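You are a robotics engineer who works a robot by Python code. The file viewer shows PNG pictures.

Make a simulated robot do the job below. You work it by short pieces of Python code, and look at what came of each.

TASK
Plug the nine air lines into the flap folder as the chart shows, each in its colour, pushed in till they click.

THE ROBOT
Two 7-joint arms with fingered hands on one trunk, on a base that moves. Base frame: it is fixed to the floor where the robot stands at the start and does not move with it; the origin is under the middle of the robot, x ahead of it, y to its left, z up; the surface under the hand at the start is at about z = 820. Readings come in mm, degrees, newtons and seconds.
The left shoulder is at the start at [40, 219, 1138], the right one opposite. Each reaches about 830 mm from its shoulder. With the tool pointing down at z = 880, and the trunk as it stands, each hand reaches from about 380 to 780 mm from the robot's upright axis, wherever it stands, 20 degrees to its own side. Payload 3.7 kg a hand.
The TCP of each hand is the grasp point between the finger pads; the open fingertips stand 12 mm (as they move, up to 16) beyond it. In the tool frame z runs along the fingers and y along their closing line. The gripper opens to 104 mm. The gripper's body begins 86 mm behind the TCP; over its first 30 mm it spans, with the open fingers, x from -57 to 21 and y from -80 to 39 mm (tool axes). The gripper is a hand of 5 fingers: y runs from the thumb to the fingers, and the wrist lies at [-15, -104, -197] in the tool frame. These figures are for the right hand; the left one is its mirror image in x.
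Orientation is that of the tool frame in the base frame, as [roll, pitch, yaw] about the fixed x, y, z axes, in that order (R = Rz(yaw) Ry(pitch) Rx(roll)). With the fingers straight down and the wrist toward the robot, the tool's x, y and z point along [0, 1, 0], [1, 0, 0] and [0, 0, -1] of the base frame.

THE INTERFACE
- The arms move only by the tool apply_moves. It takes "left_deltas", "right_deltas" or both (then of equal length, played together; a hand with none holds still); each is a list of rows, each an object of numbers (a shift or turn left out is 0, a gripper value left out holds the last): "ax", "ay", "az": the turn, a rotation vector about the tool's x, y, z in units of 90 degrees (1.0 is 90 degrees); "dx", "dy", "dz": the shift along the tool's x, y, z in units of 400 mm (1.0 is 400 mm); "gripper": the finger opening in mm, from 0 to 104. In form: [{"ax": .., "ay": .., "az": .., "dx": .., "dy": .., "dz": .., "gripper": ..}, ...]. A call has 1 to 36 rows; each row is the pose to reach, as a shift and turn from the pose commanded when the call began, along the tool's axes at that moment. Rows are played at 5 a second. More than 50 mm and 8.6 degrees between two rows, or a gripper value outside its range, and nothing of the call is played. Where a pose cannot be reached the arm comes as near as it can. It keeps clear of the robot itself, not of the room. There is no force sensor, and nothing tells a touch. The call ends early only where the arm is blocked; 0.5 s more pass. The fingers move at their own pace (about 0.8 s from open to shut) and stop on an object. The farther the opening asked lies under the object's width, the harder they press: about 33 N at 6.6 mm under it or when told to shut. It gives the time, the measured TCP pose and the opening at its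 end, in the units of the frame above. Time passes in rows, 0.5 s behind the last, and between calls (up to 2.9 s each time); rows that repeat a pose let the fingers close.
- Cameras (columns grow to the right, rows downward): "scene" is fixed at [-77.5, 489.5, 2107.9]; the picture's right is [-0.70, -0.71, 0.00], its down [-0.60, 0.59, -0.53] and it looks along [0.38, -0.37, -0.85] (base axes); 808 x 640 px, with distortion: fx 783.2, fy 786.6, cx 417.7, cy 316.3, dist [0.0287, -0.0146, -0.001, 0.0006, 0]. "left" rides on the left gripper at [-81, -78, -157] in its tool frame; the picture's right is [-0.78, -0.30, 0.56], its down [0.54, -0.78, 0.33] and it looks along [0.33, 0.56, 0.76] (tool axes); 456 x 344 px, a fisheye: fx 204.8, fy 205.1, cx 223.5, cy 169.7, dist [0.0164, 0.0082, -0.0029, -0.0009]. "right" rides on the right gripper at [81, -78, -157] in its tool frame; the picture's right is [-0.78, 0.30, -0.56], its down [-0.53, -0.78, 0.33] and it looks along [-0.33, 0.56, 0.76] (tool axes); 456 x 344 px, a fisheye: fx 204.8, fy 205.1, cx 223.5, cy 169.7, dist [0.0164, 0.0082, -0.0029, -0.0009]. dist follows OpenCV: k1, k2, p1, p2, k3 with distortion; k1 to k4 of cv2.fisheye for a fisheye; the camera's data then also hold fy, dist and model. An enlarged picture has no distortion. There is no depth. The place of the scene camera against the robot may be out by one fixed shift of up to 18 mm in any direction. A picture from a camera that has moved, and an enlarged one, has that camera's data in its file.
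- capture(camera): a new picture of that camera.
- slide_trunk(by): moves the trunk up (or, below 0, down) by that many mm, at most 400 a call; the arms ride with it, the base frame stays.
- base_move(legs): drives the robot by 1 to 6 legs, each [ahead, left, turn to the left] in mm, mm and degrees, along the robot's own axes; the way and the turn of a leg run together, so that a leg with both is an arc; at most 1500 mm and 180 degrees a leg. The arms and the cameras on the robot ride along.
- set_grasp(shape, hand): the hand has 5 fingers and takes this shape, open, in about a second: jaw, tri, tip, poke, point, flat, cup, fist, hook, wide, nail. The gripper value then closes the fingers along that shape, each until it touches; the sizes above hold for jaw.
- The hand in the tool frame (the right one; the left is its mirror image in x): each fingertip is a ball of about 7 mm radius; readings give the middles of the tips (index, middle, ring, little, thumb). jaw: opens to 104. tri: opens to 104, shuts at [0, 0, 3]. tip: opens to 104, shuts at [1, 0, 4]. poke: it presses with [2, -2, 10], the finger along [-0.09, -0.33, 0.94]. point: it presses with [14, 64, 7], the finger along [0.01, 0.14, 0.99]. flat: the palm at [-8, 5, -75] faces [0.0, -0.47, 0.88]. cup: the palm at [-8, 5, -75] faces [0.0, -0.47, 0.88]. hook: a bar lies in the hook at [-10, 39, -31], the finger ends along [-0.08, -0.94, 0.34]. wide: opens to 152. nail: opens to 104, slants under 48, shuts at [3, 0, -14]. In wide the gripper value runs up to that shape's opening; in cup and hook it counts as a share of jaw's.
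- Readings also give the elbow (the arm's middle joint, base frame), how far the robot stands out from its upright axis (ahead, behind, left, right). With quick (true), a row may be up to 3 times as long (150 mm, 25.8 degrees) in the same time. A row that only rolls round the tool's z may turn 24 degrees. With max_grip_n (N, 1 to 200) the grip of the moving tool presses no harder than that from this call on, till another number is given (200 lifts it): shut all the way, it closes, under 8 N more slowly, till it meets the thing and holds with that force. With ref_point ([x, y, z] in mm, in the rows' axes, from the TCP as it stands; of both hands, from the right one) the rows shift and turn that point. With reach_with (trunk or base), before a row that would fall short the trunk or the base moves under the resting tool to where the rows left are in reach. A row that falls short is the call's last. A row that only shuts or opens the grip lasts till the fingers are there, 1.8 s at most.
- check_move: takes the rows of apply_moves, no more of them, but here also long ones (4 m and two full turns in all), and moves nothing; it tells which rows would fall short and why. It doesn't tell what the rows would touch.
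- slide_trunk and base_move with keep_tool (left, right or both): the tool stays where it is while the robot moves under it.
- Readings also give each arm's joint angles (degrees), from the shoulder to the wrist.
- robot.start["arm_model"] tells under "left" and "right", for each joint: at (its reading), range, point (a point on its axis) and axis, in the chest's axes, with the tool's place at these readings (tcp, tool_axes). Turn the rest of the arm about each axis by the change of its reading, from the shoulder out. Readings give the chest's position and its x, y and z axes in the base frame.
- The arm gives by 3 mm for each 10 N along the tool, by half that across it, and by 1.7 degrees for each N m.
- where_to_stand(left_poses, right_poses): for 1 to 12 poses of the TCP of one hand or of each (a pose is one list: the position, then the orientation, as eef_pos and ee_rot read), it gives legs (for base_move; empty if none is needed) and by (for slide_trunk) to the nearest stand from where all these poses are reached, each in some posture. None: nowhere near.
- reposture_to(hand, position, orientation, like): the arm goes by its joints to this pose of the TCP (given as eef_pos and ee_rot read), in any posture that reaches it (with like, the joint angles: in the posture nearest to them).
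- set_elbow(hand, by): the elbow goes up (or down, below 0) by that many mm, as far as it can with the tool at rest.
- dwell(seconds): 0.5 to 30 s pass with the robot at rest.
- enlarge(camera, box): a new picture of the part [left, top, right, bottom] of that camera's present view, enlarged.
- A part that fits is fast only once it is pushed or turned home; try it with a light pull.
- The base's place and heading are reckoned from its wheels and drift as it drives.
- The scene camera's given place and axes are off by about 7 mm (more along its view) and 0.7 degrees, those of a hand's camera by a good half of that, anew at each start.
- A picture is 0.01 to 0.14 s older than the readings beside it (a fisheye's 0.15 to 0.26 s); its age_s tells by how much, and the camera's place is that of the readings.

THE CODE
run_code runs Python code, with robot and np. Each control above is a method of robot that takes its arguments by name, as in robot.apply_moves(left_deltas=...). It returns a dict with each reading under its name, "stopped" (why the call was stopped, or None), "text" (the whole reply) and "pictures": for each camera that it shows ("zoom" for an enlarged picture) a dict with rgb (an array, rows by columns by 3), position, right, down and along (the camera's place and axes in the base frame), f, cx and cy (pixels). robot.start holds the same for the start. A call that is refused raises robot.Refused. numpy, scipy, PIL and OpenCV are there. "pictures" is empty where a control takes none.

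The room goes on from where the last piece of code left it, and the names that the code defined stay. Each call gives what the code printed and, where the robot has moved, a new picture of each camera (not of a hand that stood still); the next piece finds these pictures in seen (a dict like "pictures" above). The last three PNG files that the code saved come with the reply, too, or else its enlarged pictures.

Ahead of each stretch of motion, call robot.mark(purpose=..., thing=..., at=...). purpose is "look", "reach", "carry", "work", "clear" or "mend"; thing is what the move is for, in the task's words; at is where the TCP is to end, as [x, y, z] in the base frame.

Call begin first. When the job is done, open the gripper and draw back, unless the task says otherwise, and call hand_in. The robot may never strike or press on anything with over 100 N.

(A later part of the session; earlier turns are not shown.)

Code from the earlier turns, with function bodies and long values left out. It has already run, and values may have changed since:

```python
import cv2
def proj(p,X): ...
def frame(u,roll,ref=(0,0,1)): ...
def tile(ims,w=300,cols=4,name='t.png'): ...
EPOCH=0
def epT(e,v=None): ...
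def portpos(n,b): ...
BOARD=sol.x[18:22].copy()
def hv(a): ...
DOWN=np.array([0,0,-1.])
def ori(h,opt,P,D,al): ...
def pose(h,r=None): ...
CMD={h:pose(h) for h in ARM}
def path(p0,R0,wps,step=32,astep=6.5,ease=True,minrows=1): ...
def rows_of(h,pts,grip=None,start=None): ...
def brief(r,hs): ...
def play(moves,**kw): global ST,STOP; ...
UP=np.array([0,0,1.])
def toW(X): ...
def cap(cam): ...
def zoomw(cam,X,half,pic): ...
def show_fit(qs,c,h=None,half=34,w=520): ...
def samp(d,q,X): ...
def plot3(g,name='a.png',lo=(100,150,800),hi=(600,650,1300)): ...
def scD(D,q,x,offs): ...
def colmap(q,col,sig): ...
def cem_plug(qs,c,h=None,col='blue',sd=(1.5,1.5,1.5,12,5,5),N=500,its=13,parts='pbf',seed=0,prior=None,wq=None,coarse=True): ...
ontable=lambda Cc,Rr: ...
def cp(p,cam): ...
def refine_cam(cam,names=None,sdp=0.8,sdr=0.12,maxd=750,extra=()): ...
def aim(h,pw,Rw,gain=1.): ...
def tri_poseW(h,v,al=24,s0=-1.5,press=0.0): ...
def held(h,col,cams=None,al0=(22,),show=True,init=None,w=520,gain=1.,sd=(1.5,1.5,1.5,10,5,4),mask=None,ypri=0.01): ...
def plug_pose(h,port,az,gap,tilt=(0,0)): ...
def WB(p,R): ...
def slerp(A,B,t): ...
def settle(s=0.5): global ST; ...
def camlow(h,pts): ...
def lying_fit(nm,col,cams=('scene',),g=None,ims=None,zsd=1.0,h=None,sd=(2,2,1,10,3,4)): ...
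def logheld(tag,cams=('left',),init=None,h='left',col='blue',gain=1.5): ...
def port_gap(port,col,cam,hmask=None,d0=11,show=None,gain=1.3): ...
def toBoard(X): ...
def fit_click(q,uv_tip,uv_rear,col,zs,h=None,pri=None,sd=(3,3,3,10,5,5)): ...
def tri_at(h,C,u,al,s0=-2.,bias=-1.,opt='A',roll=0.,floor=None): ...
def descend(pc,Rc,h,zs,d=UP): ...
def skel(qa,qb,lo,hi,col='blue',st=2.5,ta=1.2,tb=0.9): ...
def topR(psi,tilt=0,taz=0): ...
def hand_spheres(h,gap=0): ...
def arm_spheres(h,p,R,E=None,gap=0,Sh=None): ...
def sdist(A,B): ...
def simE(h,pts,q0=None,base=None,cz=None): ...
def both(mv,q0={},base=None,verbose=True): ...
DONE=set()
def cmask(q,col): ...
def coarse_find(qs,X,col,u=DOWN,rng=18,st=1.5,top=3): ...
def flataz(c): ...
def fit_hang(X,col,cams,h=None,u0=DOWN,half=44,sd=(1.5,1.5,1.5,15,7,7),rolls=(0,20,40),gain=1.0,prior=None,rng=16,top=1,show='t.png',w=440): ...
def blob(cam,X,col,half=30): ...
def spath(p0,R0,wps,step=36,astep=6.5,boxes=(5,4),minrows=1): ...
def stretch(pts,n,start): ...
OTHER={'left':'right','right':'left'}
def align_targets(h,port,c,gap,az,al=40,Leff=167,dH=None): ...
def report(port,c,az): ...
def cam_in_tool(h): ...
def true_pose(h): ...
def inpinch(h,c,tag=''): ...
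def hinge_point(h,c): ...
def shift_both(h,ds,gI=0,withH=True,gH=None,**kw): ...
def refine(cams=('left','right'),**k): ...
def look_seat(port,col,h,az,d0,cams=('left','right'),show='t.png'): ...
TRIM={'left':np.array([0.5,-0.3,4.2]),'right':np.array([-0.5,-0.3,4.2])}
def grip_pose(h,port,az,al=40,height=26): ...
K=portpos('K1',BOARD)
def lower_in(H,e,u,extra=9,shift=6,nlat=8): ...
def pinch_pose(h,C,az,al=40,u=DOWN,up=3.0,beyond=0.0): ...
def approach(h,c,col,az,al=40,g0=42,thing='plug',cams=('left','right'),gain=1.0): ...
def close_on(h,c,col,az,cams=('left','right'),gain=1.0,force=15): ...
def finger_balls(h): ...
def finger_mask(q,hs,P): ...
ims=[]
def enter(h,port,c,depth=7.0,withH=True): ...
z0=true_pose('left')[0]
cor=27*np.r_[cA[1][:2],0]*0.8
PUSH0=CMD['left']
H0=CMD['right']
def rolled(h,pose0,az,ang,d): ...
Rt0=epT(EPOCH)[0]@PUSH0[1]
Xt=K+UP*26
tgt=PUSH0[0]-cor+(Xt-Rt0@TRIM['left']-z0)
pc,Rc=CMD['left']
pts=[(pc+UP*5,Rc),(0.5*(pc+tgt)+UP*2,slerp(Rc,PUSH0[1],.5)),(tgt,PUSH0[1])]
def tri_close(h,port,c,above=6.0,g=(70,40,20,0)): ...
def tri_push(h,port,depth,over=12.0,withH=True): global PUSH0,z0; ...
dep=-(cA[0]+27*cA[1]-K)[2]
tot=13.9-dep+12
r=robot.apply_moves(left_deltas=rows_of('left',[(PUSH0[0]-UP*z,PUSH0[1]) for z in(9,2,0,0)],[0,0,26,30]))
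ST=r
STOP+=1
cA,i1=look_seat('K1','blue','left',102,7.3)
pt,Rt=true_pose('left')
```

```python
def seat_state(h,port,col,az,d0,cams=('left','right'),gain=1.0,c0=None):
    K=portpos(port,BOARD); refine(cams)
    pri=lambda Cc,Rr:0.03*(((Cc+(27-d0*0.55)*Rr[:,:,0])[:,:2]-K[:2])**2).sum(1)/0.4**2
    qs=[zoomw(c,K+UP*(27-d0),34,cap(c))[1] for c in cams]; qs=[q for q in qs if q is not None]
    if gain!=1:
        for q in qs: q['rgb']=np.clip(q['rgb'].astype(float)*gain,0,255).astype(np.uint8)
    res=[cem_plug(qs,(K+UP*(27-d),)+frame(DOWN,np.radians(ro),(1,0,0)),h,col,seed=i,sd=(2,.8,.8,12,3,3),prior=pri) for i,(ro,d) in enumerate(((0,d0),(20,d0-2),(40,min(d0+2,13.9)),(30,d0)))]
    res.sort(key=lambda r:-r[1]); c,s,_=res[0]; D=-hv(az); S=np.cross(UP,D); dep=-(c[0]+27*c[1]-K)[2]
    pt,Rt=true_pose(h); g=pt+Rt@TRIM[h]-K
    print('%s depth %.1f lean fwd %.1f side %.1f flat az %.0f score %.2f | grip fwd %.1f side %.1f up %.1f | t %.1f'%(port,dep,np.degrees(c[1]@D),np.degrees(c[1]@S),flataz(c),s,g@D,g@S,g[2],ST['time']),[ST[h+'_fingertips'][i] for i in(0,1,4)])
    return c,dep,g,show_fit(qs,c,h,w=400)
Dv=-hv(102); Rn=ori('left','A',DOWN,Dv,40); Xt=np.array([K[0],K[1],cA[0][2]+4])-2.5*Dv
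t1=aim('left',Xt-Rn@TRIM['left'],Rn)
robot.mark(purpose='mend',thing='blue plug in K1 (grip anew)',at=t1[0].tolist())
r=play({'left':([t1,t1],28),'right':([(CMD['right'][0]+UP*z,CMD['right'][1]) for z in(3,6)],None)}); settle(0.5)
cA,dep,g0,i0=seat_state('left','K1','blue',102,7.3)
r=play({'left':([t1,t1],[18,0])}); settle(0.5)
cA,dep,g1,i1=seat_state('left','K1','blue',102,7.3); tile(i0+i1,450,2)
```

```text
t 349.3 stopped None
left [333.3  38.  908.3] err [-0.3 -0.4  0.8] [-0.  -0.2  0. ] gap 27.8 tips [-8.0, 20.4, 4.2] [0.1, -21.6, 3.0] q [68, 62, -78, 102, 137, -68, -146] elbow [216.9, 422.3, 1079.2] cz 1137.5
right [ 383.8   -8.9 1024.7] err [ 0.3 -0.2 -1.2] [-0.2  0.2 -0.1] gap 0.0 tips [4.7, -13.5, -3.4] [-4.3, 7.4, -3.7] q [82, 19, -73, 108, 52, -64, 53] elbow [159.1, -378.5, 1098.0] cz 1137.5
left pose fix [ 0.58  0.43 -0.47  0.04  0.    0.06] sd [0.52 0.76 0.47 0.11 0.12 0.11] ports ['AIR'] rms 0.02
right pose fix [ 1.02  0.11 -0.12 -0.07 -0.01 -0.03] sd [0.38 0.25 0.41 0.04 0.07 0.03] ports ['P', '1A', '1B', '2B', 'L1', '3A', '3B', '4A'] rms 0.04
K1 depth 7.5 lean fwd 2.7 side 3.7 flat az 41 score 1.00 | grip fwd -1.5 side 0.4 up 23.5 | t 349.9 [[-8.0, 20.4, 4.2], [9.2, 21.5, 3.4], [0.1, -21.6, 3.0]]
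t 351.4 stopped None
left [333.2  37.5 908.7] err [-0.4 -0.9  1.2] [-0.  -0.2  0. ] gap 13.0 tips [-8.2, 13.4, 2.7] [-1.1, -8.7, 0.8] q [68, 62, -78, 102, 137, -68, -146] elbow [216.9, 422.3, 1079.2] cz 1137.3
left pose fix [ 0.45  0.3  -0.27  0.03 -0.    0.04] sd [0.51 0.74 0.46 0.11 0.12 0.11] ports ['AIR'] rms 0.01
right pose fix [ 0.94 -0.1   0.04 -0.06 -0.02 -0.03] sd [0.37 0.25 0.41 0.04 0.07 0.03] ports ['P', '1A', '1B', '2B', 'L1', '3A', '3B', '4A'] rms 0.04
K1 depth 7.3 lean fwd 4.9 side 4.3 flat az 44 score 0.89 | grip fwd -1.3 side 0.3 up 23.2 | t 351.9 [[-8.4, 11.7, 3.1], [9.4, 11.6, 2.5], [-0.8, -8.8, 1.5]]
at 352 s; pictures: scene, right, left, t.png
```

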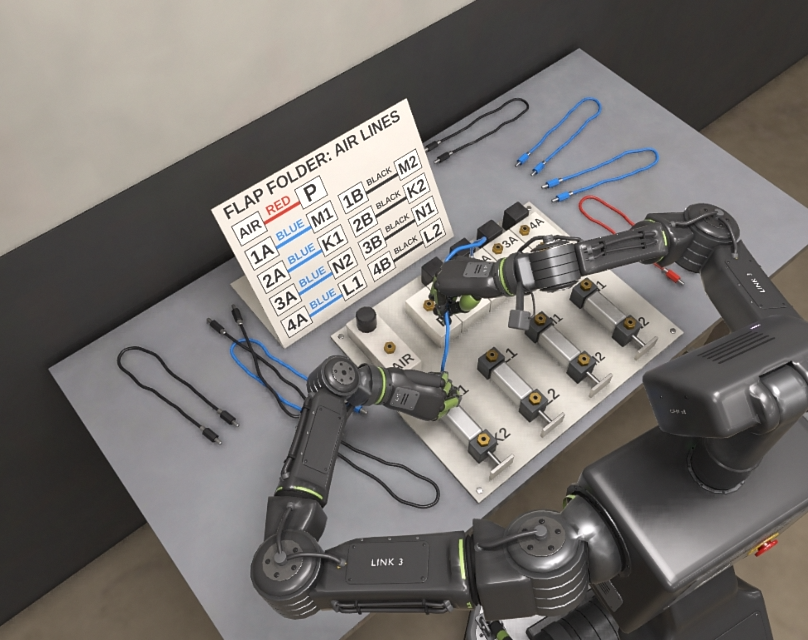

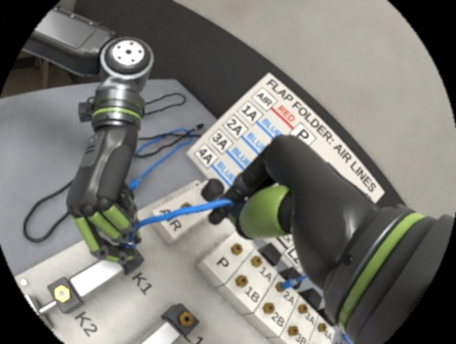

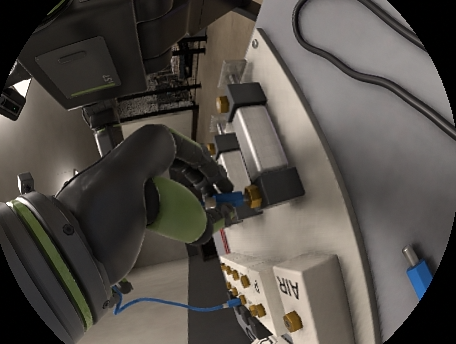

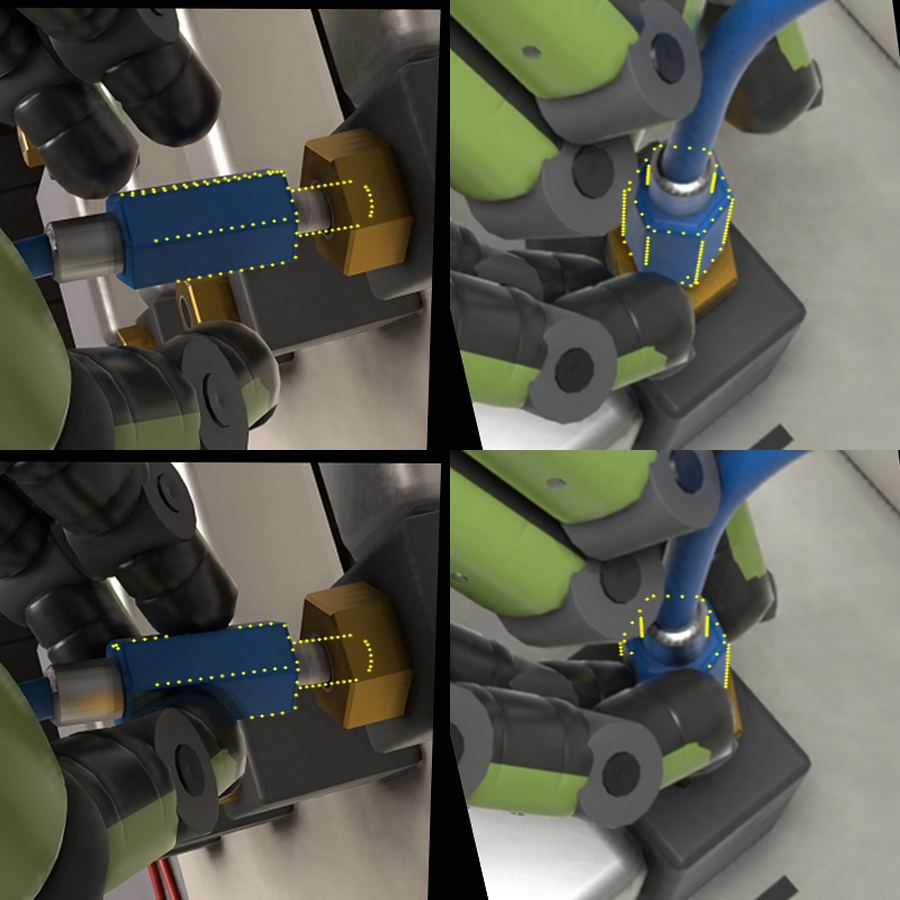

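```python
def nudge(h,c,g,dep,gain=1.3,down=0.,cap_=4.0,rows=2):
    Re,_=epT(EPOCH); lat=np.r_[c[1][:2],0]*(g[2]+dep*0.55)*gain; n=np.linalg.norm(lat); lat*=min(1,cap_/max(n,1e-6)); pc,Rc=CMD[h]
    pts=[(pc+Re.T@(lat*min((i+1)/max(rows-1,1),1))-UP*down*(i+1)/rows,Rc) for i in range(rows)]
    print('nudge',lat.round(1),'down',round(down,1)); return pts
robot.mark(purpose='work',thing='stand the blue plug upright in K1',at=CMD['left'][0].tolist())
r=play({'left':(nudge('left',cA,g1,dep),None)})
cA,dep,g1,i1=seat_state('left','K1','blue',102,7.3); tile(i1,450,2)
```

```text
nudge [ 3.2 -2.4  0. ] down 0.0
t 352.8 stopped None
left [336.5  36.  909.7] err [-0.3 -0.1  2.2] [-0.1  0.4  0. ] gap 8.9 tips [-12.2, 14.5, 4.3] [-2.6, -5.6, 0.0] q [68, 61, -77, 101, 137, -69, -146] elbow [219.5, 416.4, 1077.1] cz 1137.4
left pose fix [-0.78 -0.31 -0.05 -0.    0.02 -0.06] sd [0.53 0.75 0.46 0.11 0.12 0.11] ports ['AIR'] rms 0.02
right pose fix [ 0.82  0.61  0.17 -0.09 -0.03 -0.  ] sd [0.37 0.25 0.41 0.05 0.07 0.03] ports ['P', '1A', '1B', '2B', 'L1', '3A', '3B', '4A'] rms 0.04
K1 depth 7.0 lean fwd 2.3 side 6.9 flat az 42 score 0.92 | grip fwd 1.6 side 2.3 up 24.5 | t 352.8 [[-12.2, 14.5, 4.3], [12.8, 3.7, -0.1], [-2.6, -5.6, 0.0]]
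at 353 s; pictures: scene, left, t.png
```

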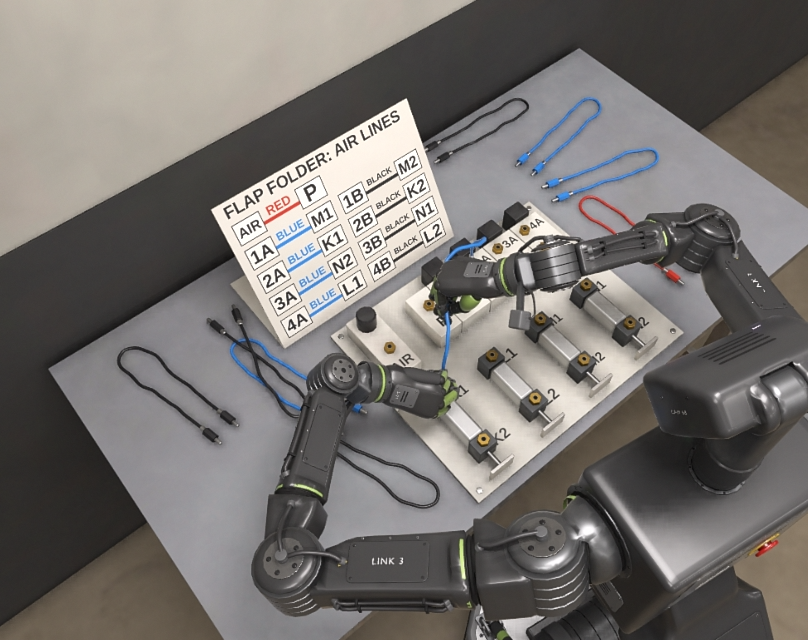

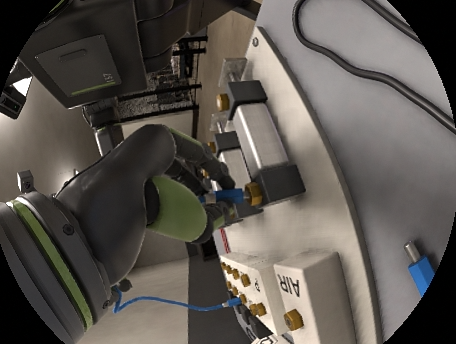

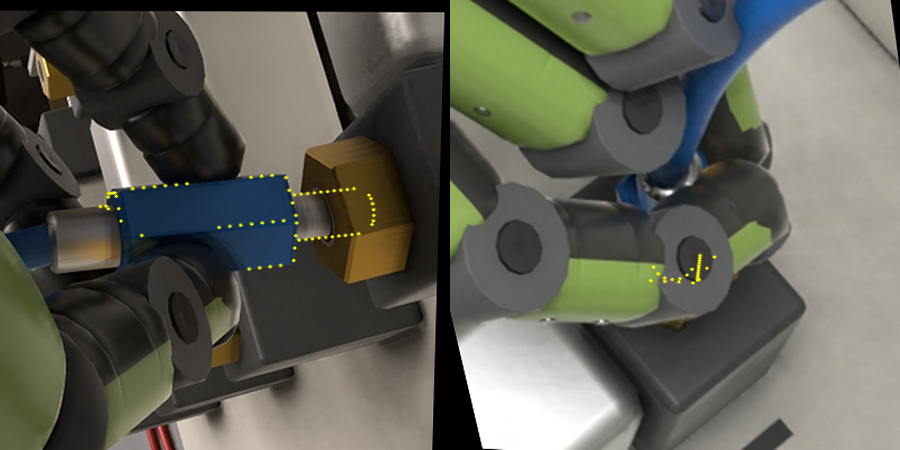

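```python
pc,Rc=CMD['left']; tb=(t1[0]-3.0*Dv,t1[1])
robot.mark(purpose='mend',thing='blue plug in K1 (grip anew)',at=tb[0].tolist())
r=play({'left':([(pc,Rc),(0.5*(pc+tb[0]),Rc),tb],[26,28,28])}); settle(0.5)
cA,dep,g0,i0=seat_state('left','K1','blue',102,7.2); inpinch('left',cA); tile(i0,450,2)
```

```text
t 354.3 stopped None
left [332.   41.3 907.6] err [-1.  -0.1  0.1] [-0.2 -0.1 -0.1] gap 26.4 tips [-7.6, 21.6, 4.9] [0.5, -22.0, 2.5] q [67, 62, -77, 102, 137, -69, -146] elbow [215.0, 424.4, 1076.5] cz 1137.3
left pose fix [ 0.04 -2.24  0.21 -0.05  0.04  0.04] sd [0.47 0.22 0.36 0.11 0.05 0.1 ] ports ['AIR', 'K2'] rms 0.03
right pose fix [ 0.97  0.01  0.02 -0.06 -0.02 -0.01] sd [0.38 0.25 0.41 0.04 0.07 0.03] ports ['P', '1A', '1B', '2B', 'L1', '3A', '3B', '4A'] rms 0.03
K1 depth 7.3 lean fwd 3.2 side 4.9 flat az 41 score 1.10 | grip fwd -3.5 side -1.2 up 22.6 | t 354.8 [[-7.6, 21.6, 4.9], [7.5, 20.3, 3.9], [0.5, -22.0, 2.5]]
 axis beyond the tips 2.4, sideways 1.1, tips behind the centre 3.0, alpha 43.3 beta -4.9 roll -29
at 355 s; pictures: scene, left, t.png
```

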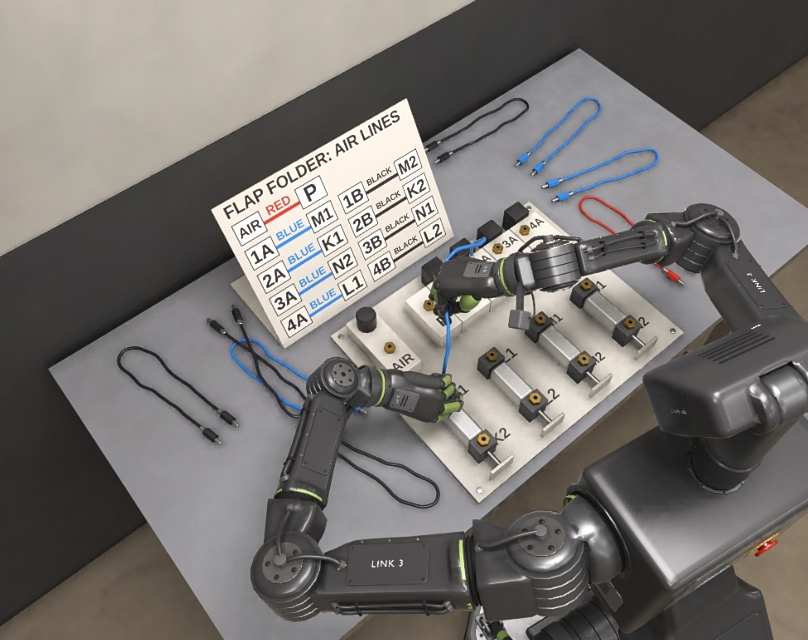

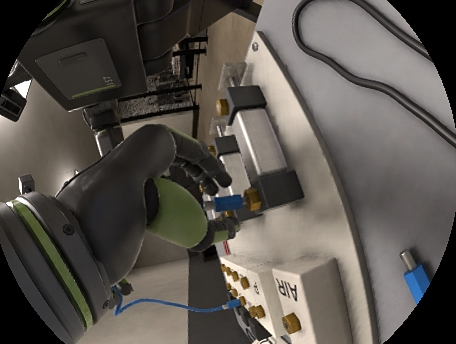

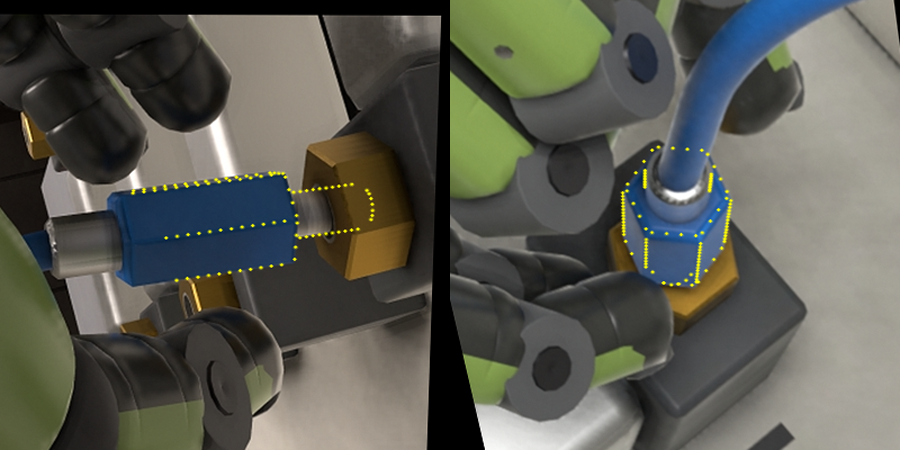

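```python
Sv=np.cross(UP,Dv); t2=(CMD['left'][0]+2.2*Sv+UP*0.8,CMD['left'][1])
r=play({'left':([t2,t2],[16,0])}); settle(0.5)
cA,dep,g1,i1=seat_state('left','K1','blue',102,7.2); inpinch('left',cA); tile(i1,450,2)
```

```text
t 356.3 stopped None
left [334.1  41.9 907.5] err [-1.   0.1 -0.8] [ 0.   0.1 -0.1] gap 7.6 tips [-9.1, 9.2, 3.8] [-1.2, -9.6, 2.2] q [67, 62, -77, 102, 137, -69, -146] elbow [216.3, 427.1, 1078.4] cz 1137.3
left pose fix [-0.11 -0.12  0.21 -0.02 -0.   -0.01] sd [0.49 0.73 0.46 0.11 0.12 0.11] ports ['AIR'] rms 0.01
right pose fix [ 0.93  0.06  0.05 -0.06 -0.02 -0.02] sd [0.37 0.25 0.41 0.04 0.07 0.03] ports ['P', '1A', '1B', '2B', 'L1', '3A', '3B', '4A'] rms 0.04
K1 depth 7.3 lean fwd 2.4 side 2.9 flat az 3 score 0.80 | grip fwd -5.7 side 0.9 up 23.6 | t 356.8 [[-9.1, 8.1, 4.1], [8.3, 13.0, 3.8], [-1.2, -9.6, 2.2]]
 axis beyond the tips 4.8, sideways 2.4, tips behind the centre 4.0, alpha 42.5 beta -3.1 roll 9
at 357 s; pictures: scene, left, t.png
```

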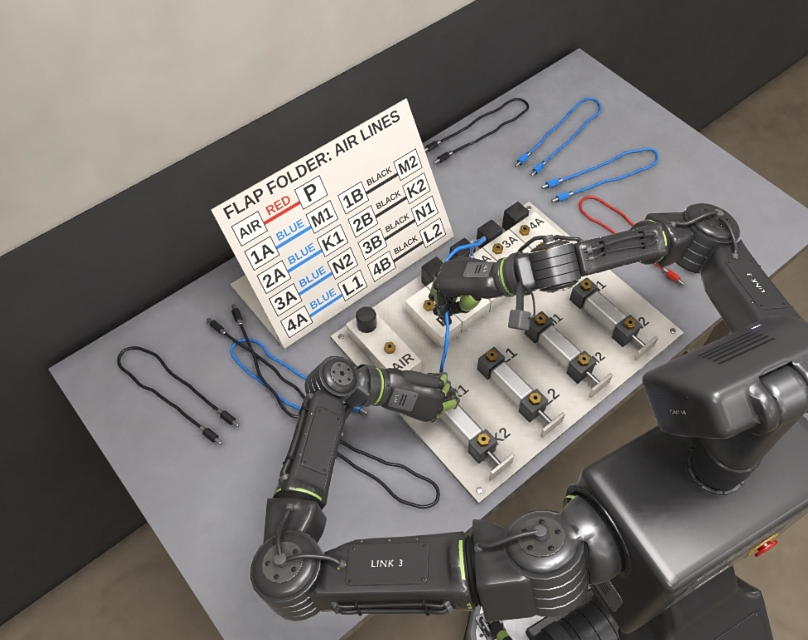

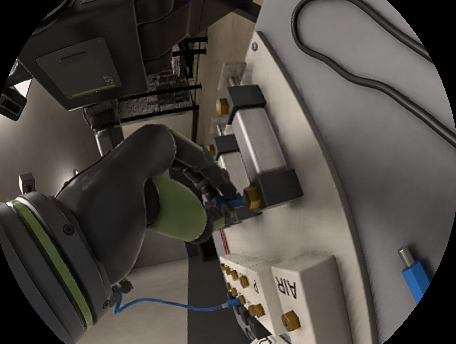

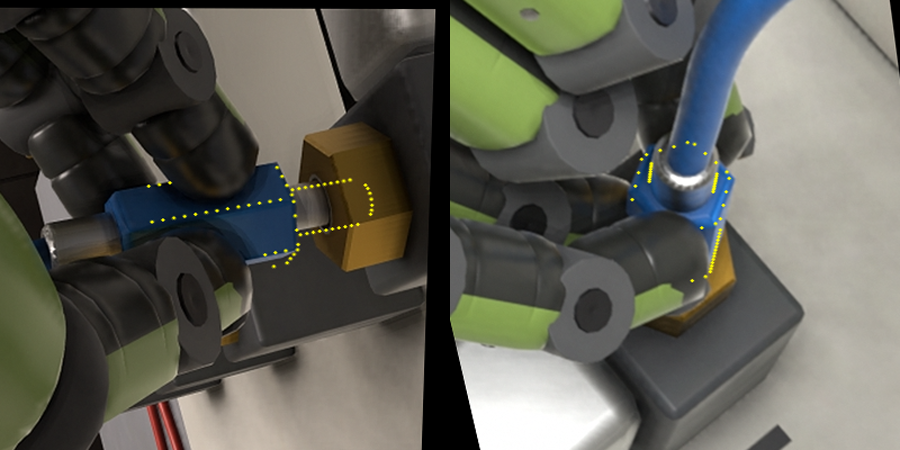

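```python
PUSH0=CMD['left']; z0=true_pose('left')[0]
pts=nudge('left',cA,g1,dep,gain=1.1,down=8,rows=3)
robot.mark(purpose='work',thing='press blue plug home in K1',at=pts[-1][0].tolist())
r=play({'left':(pts,None)})
cA,dep,g1,i1=seat_state('left','K1','blue',102,9); inpinch('left',cA); print('lag',round(pose('left')[0][2]-CMD['left'][0][2],1)); tile(i1,450,2)
```

```text
nudge [ 1.8 -0.9  0. ] down 8
t 357.9 stopped None
left [334.   44.4 905.3] err [-2.9  3.5  5. ] [ 0.2  0.3 -0.1] gap 6.2 tips [-7.8, 7.2, 2.9] [1.2, -7.5, 0.9] q [67, 62, -77, 101, 137, -70, -147] elbow [216.6, 423.9, 1074.0] cz 1137.1
left pose fix [-0.35 -2.23  0.75 -0.09 -0.06 -0.03] sd [0.47 0.23 0.4  0.12 0.05 0.1 ] ports ['AIR', 'K2'] rms 0.03
right pose fix [ 0.85  0.01 -0.23  0.01 -0.02  0.06] sd [0.37 0.25 0.41 0.04 0.07 0.03] ports ['P', '1A', '1B', '2B', 'L1', '3A', '3B', '4A'] rms 0.03
K1 depth 7.5 lean fwd 4.6 side -0.2 flat az 0 score 1.01 | grip fwd -5.8 side 2.4 up 20.3 | t 357.9 [[-7.8, 7.2, 2.9], [9.7, 12.3, 4.0], [1.2, -7.5, 0.9]]
 axis beyond the tips 4.0, sideways 2.4, tips behind the centre 1.3, alpha 44.8 beta -0.0 roll 12
lag 5.0
at 358 s; pictures: scene, left, t.png
```

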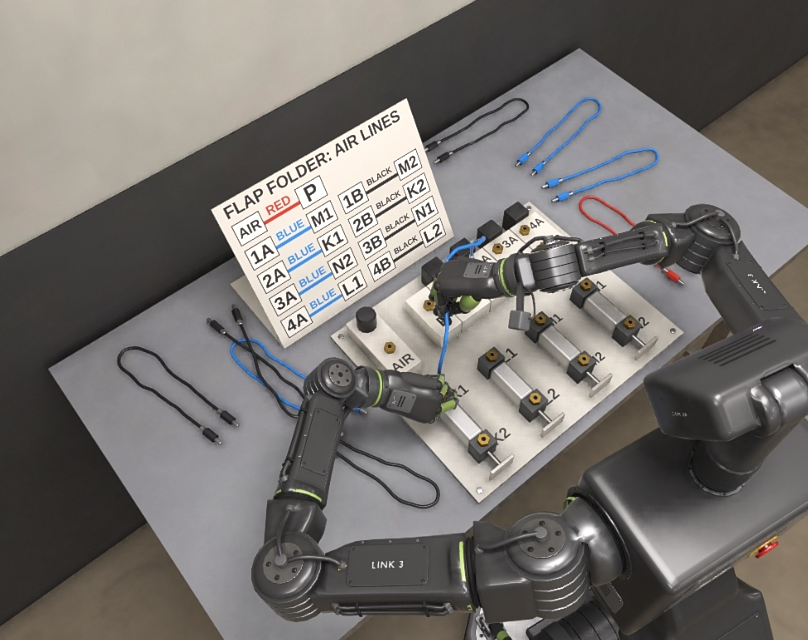

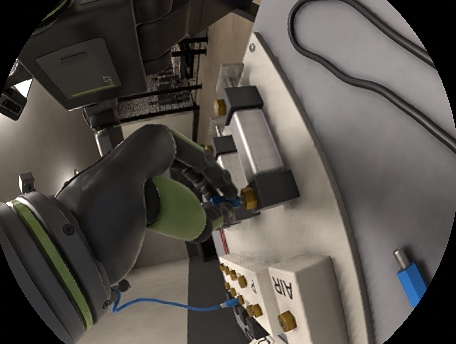

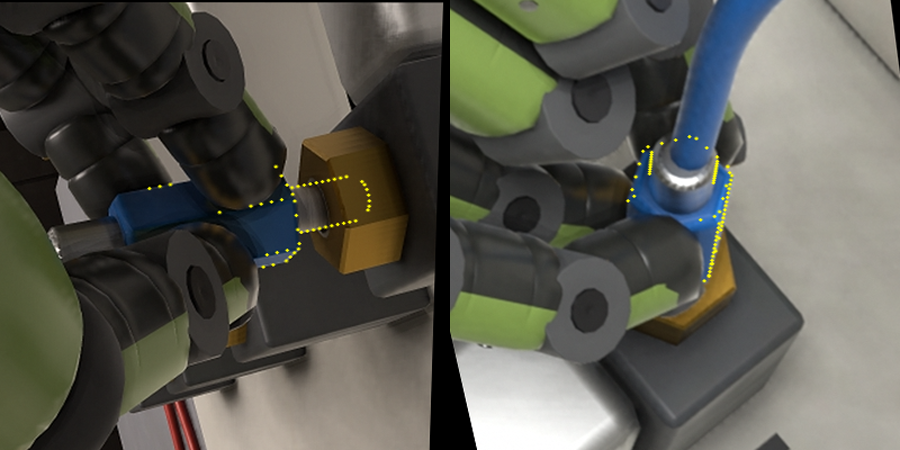

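```python
pts=nudge('left',cA,g1,dep,gain=1.7,down=2.5,rows=3)
r=play({'left':(pts,None)})
cA,dep,g1,i1=seat_state('left','K1','blue',102,9.5); inpinch('left',cA); print('lag',round(pose('left')[0][2]-CMD['left'][0][2],1)); tile(i1,450,2)
```

```text
nudge [ 0.5 -3.3  0. ] down 2.5
t 358.8 stopped None
left [334.2  42.5 903.2] err [-3.3  4.9  5.4] [ 0.3  0.2 -0. ] gap 6.1 tips [-7.6, 8.2, 4.3] [1.6, -7.2, 0.4] q [67, 61, -77, 101, 136, -70, -146] elbow [217.5, 423.0, 1075.3] cz 1136.4
left pose fix [-0.53 -0.04 -0.64  0.04  0.03 -0.04] sd [0.51 0.74 0.47 0.11 0.12 0.11] ports ['AIR'] rms 0.02
right pose fix [ 0.27 -0.06  0.09 -0.04  0.02  0.07] sd [0.36 0.25 0.41 0.04 0.07 0.03] ports ['P', '1A', '1B', '2B', 'L1', '3A', '3B', '4A'] rms 0.03
K1 depth 8.9 lean fwd 0.1 side 0.5 flat az 3 score 0.97 | grip fwd -6.1 side 1.8 up 18.5 | t 358.8 [[-7.6, 8.2, 4.3], [8.7, 12.9, 4.3], [1.6, -7.2, 0.4]]
 axis beyond the tips 6.2, sideways 2.3, tips behind the centre 0.4, alpha 40.6 beta -0.8 roll 9
lag 5.4
at 359 s; pictures: scene, t.png
```

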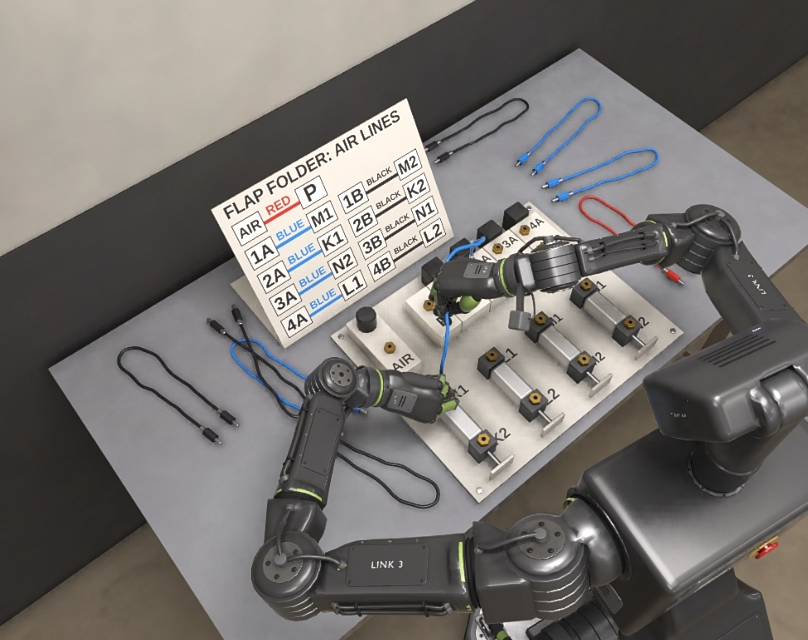

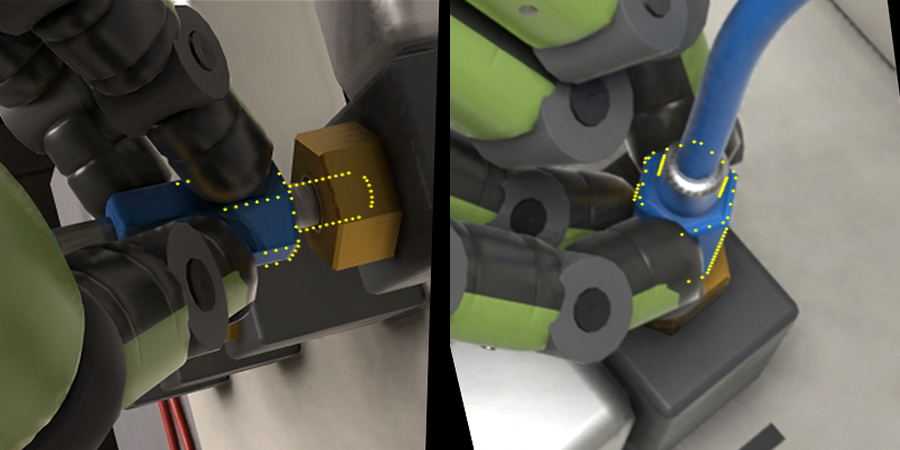

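```python
pc,Rc=CMD['left']; pts=[(pc-UP*z+Dv*0.15*z,Rc) for z in(3,6,8)]
r=play({'left':(pts,None)})
cA,dep,g1,i1=seat_state('left','K1','blue',102,12); inpinch('left',cA); print('lag',round(pose('left')[0][2]-CMD['left'][0][2],1)); tile(i1,450,2)
```

```text
t 359.6 stopped None
left [334.2  42.4 898.2] err [-3.5  5.9  8.4] [ 0.2  0.4 -0.3] gap 5.8 tips [-7.6, 8.2, 4.3] [1.8, -8.4, 1.0] q [66, 61, -77, 100, 136, -69, -147] elbow [217.7, 420.7, 1070.8] cz 1137.8
left pose fix [ 0.09 -0.12  0.61 -0.05 -0.02  0.  ] sd [0.49 0.74 0.46 0.11 0.12 0.11] ports ['AIR'] rms 0.01
right pose fix [ 1.99 -0.7  -0.19 -0.01 -0.02  0.09] sd [0.39 0.25 0.41 0.04 0.08 0.03] ports ['P', '1A', '1B', '2B', 'L1', '3A', '3B', '4A'] rms 0.05
K1 depth 14.4 lean fwd -0.7 side -0.1 flat az 59 score 0.84 | grip fwd -6.6 side 1.4 up 13.3 | t 359.6 [[-7.6, 8.2, 4.3], [7.3, 12.7, 4.3], [1.8, -8.4, 1.0]]
 axis beyond the tips 7.2, sideways 1.6, tips behind the centre 0.6, alpha 39.5 beta -0.2 roll 13
lag 8.4
at 360 s; pictures: scene, left, t.png
```

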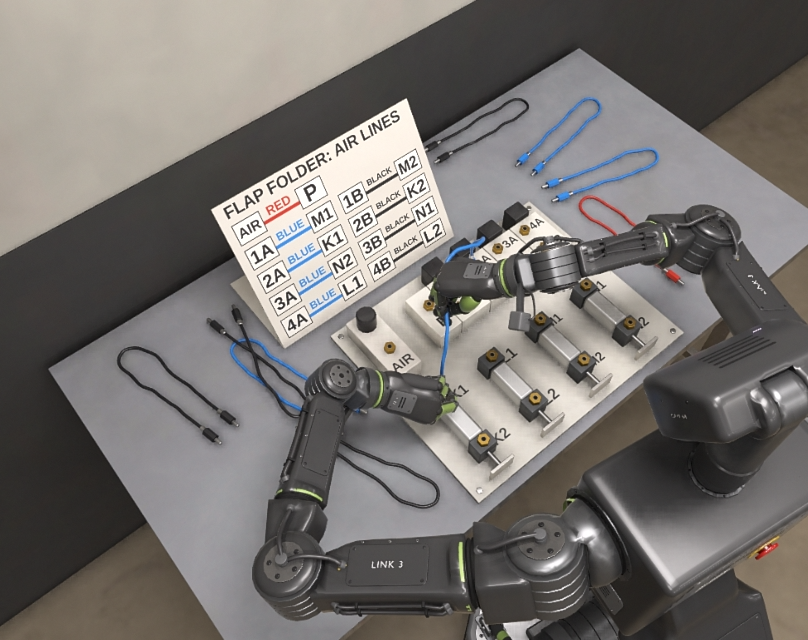

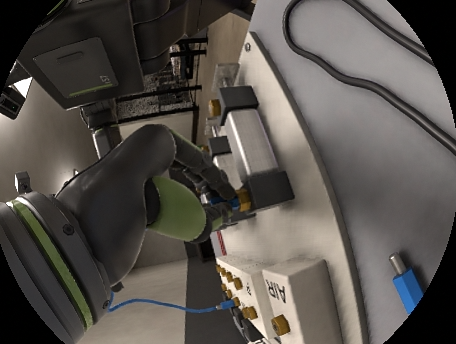

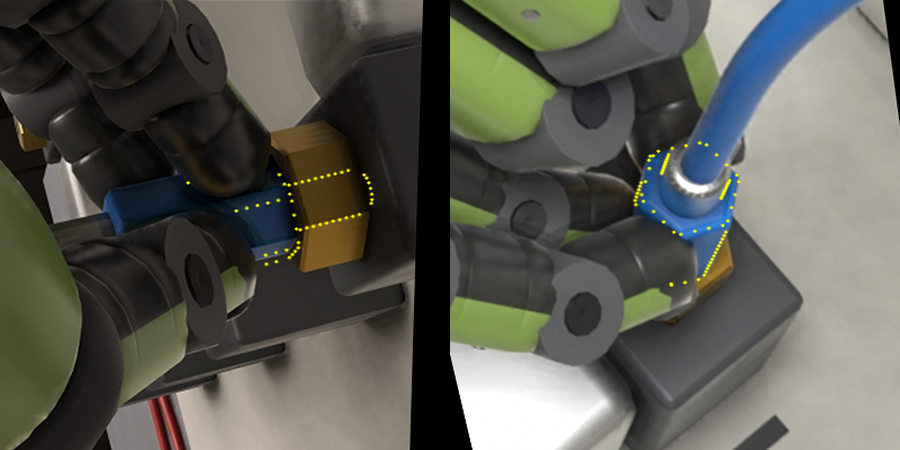

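```python
def pull_release(h,base_err=np.zeros(3),pull=3.5,gopen=34):
    pc,Rc=CMD[h]; pn=pose(h)[0]-base_err
    robot.mark(purpose='work',thing='light pull on the plug',at=(pn+UP*pull).tolist())
    play({h:([(0.5*(pc+pn),Rc),(pn,Rc),(pn+UP*pull,Rc),(pn+UP*pull,Rc),(pn+UP*1,Rc),(pn+UP*2,Rc)],[None,None,None,None,24,gopen])})
pull_release('left',np.array([-1,0,-0.3])); settle(0.5)
cA,dep,g1,i1=seat_state('left','K1','blue',102,13.5); ims=[]; port_gap('K1','blue','left','left',d0=13.5,show=ims); tile(i1+ims,450,3)
```

```text
t 361.4 stopped None
left [335.5  42.2 899.5] err [ 0.3 -0.2 -1. ] [-0.2 -0.  -0.1] gap 34.2 tips [-7.7, 24.3, 4.5] [-0.1, -24.9, 3.4] q [66, 62, -76, 101, 136, -69, -147] elbow [214.0, 424.6, 1071.5] cz 1137.6
left pose fix [-0.33  0.   -0.55  0.04  0.02 -0.02] sd [0.5  0.73 0.46 0.11 0.12 0.11] ports ['AIR'] rms 0.01
right pose fix [ 1.45  0.55 -0.13  0.02 -0.04  0.02] sd [0.39 0.25 0.41 0.04 0.08 0.03] ports ['P', '1A', '1B', '2B', 'L1', '3A', '3B', '4A'] rms 0.05
K1 depth 14.0 lean fwd -1.7 side 1.9 flat az 6 score 0.97 | grip fwd -5.0 side 1.7 up 14.8 | t 361.9 [[-8.2, 23.7, 4.1], [7.8, 24.3, 4.4], [-0.1, -24.9, 3.4]]
K1 left barrel front over port 0.07 tilt [-0.1  0.2] score 1.55 [np.float64(0.1), np.float64(0.1), np.float64(0.1), np.float64(0.0)]
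at 362 s; pictures: scene, left, t.png
```

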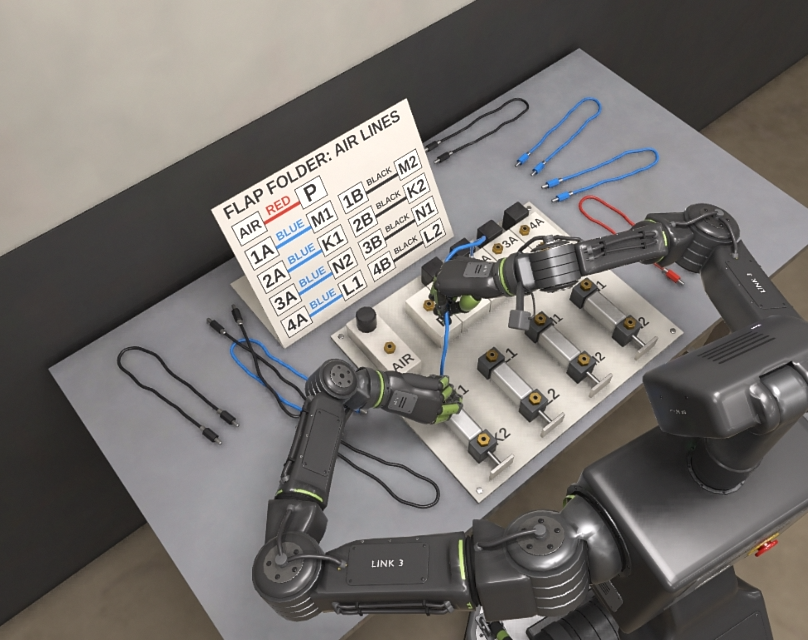

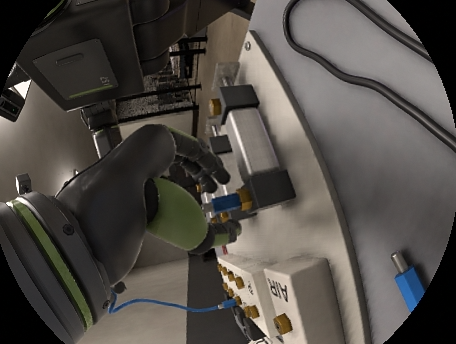

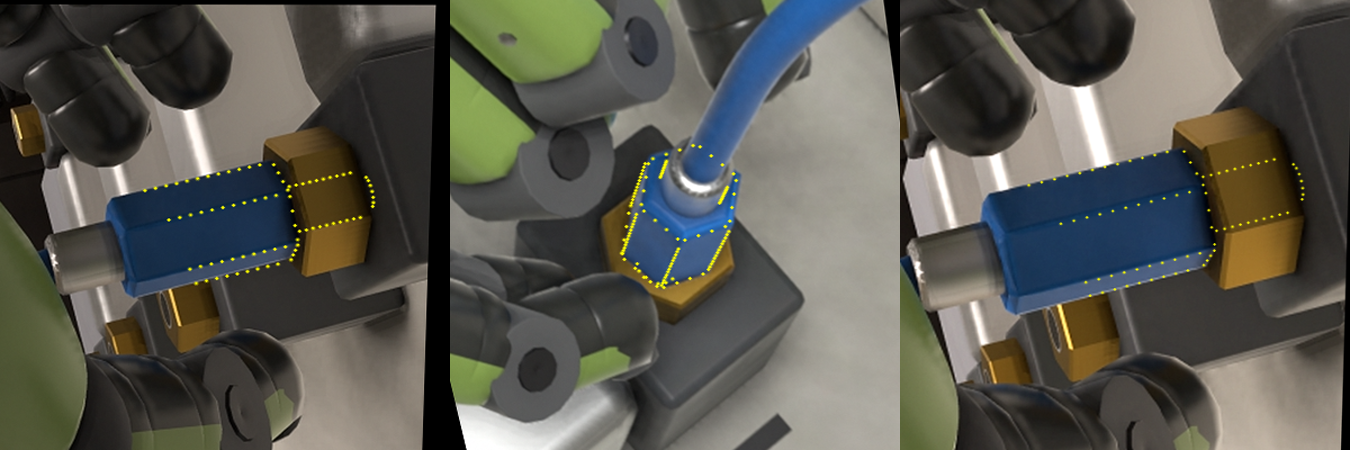

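```python
DONE.add('K1')
pc,Rc=CMD['left']; ptsI=path(pc,Rc,[(pc-50*Rc[:,2]+UP*5,Rc),(pc-110*Rc[:,2]+UP*30,Rc)],step=25)
p0,R0=CMD['right']; ptsH=[(p0,R0)]*2+path(p0,R0,[(p0-60*R0[:,2],R0),(p0+np.array([-30,-70,150.]),R0)],step=28)
both({'left':ptsI,'right':ptsH})
robot.mark(purpose='clear',thing='blue air line 2A-K1',at=ptsH[-1][0].tolist())
r=play({'left':(ptsI,40),'right':(ptsH,[30,55]+[60]*(len(ptsH)-2))}); settle(1.0); refine()
Xm=np.array([410,-80,1000.])
qa=zoomw('scene',Xm,210,cap('scene'))[1]; qb=cp(cap('right'),'right'); qc=cp(cap('left'),'left')
g=skel(qa,qb,(280,-280,900),(560,120,1200),tb=0.5); plot3(g,'a.png',(150,-300,800))
```

```text
left 7 rows; min margin 18 end 18 jump 10 q [77, 76, -74, 106, 146, -82, -144] elbow [ 164.  473. 1122.]
right 10 rows; min margin 35 end 37 jump 5 q [104, 30, -70, 107, 81, -66, 45] elbow [ 112. -428. 1214.]
  arms gap 86 at row 0 spheres [17, 5] end 227
t 364.4 stopped None
left [ 315.1  124.  1002.1] err [-2.1 -0.6  0.8] [-0.2 -0.  -0.1] gap 40.0 tips [-7.8, 27.2, 4.3] [0.2, -28.5, 3.4] q [71, 76, -68, 106, 145, -83, -143] elbow [160.7, 471.7, 1118.0] cz 1138.9
right [ 353.8  -79.2 1174.2] err [ 0.3 -0.5 -1.7] [-0.1  0.2 -0.3] gap 62.9 tips [0.2, 36.7, 4.9] [0.5, -37.4, 3.0] q [96, 27, -59, 107, 75, -75, 44] elbow [134.0, -419.3, 1179.6] cz 1138.9
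left pose fix [ 0.65 -1.32 -0.13  0.06  0.03 -0.  ] sd [0.32 0.17 0.25 0.04 0.03 0.04] ports ['AIR', 'P', '1A', '1B', 'K2', '2B', 'L2'] rms 0.02
right pose fix [ 0.2  -0.48  0.06 -0.03  0.04  0.03] sd [0.42 0.34 0.25 0.04 0.06 0.02] ports ['AIR', 'P', '1B', 'K2', '2B', 'L1', '3A', '3B', 'M1', '4A', '4B'] rms 0.04
at 365 s; pictures: scene, right, left, a.png
```

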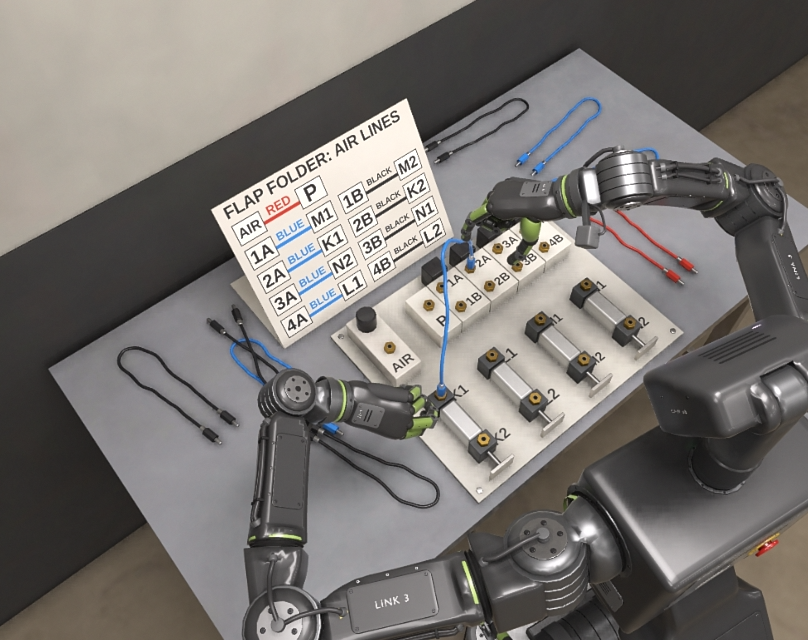

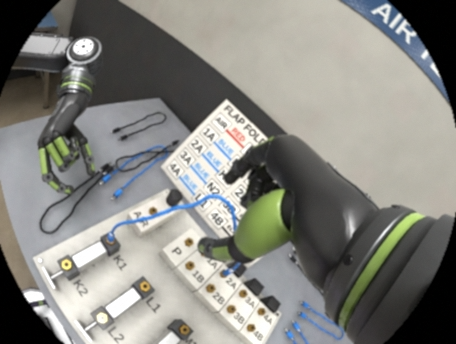

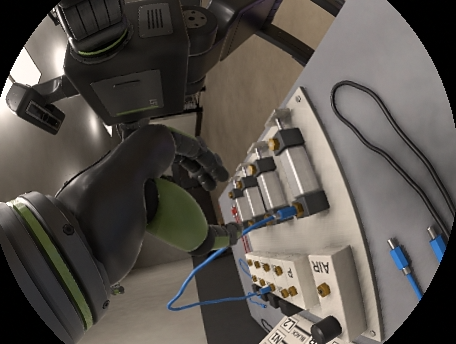

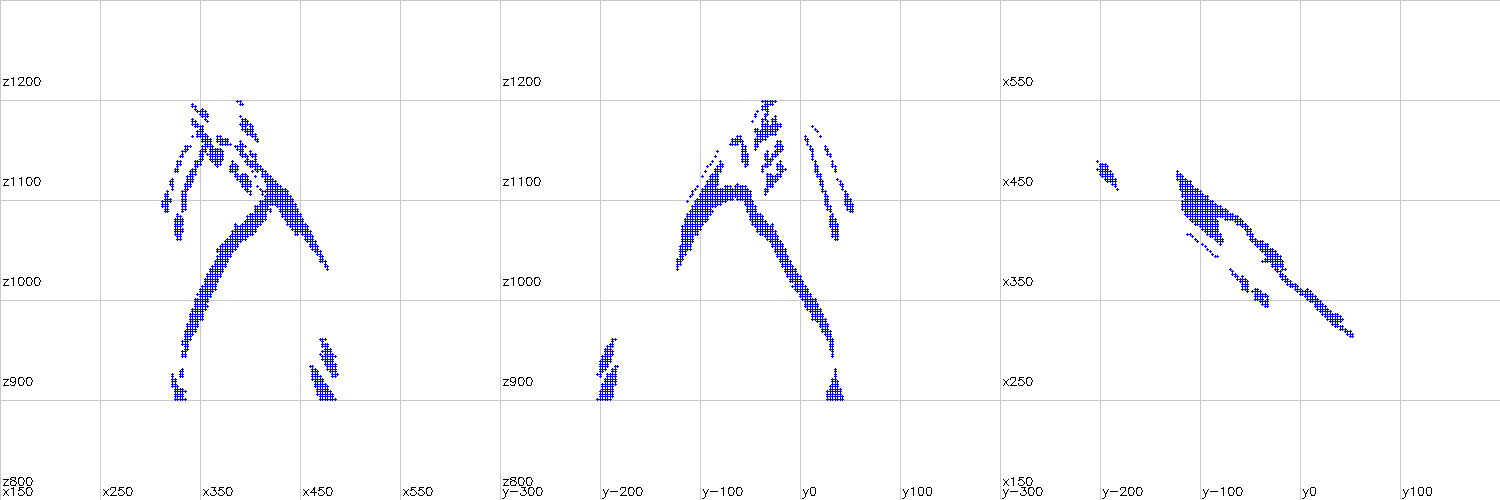

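```python
ims=[]
for h,cam,half in(('left','right',170),('left','scene',170),('right','scene',170)):
    pt,Rt=true_pose(h); q=zoomw(cam,pt+Rt@[0,-40,-100],half,cap(cam))[1]; k=700/q['rgb'].shape[1]; im=cv2.resize(np.clip(q['rgb']*1.3,0,255).astype(np.uint8),None,fx=k,fy=k,interpolation=cv2.INTER_CUBIC)
    for s in arm_spheres(h,pt,Rt,toW(ST[h+'_elbow']),ST[h+'_finger_gap']):
        uv=proj(q,s[:3])[0]*k; cv2.circle(im,tuple(uv.astype(int)),int(np.linalg.norm(proj(q,s[:3]+s[3]*q['right'])[0]*k-uv)),(255,255,0),1)
    ims.append(im)
tile(ims,640,3)
```

```text
at 365 s; pictures: t.png
```

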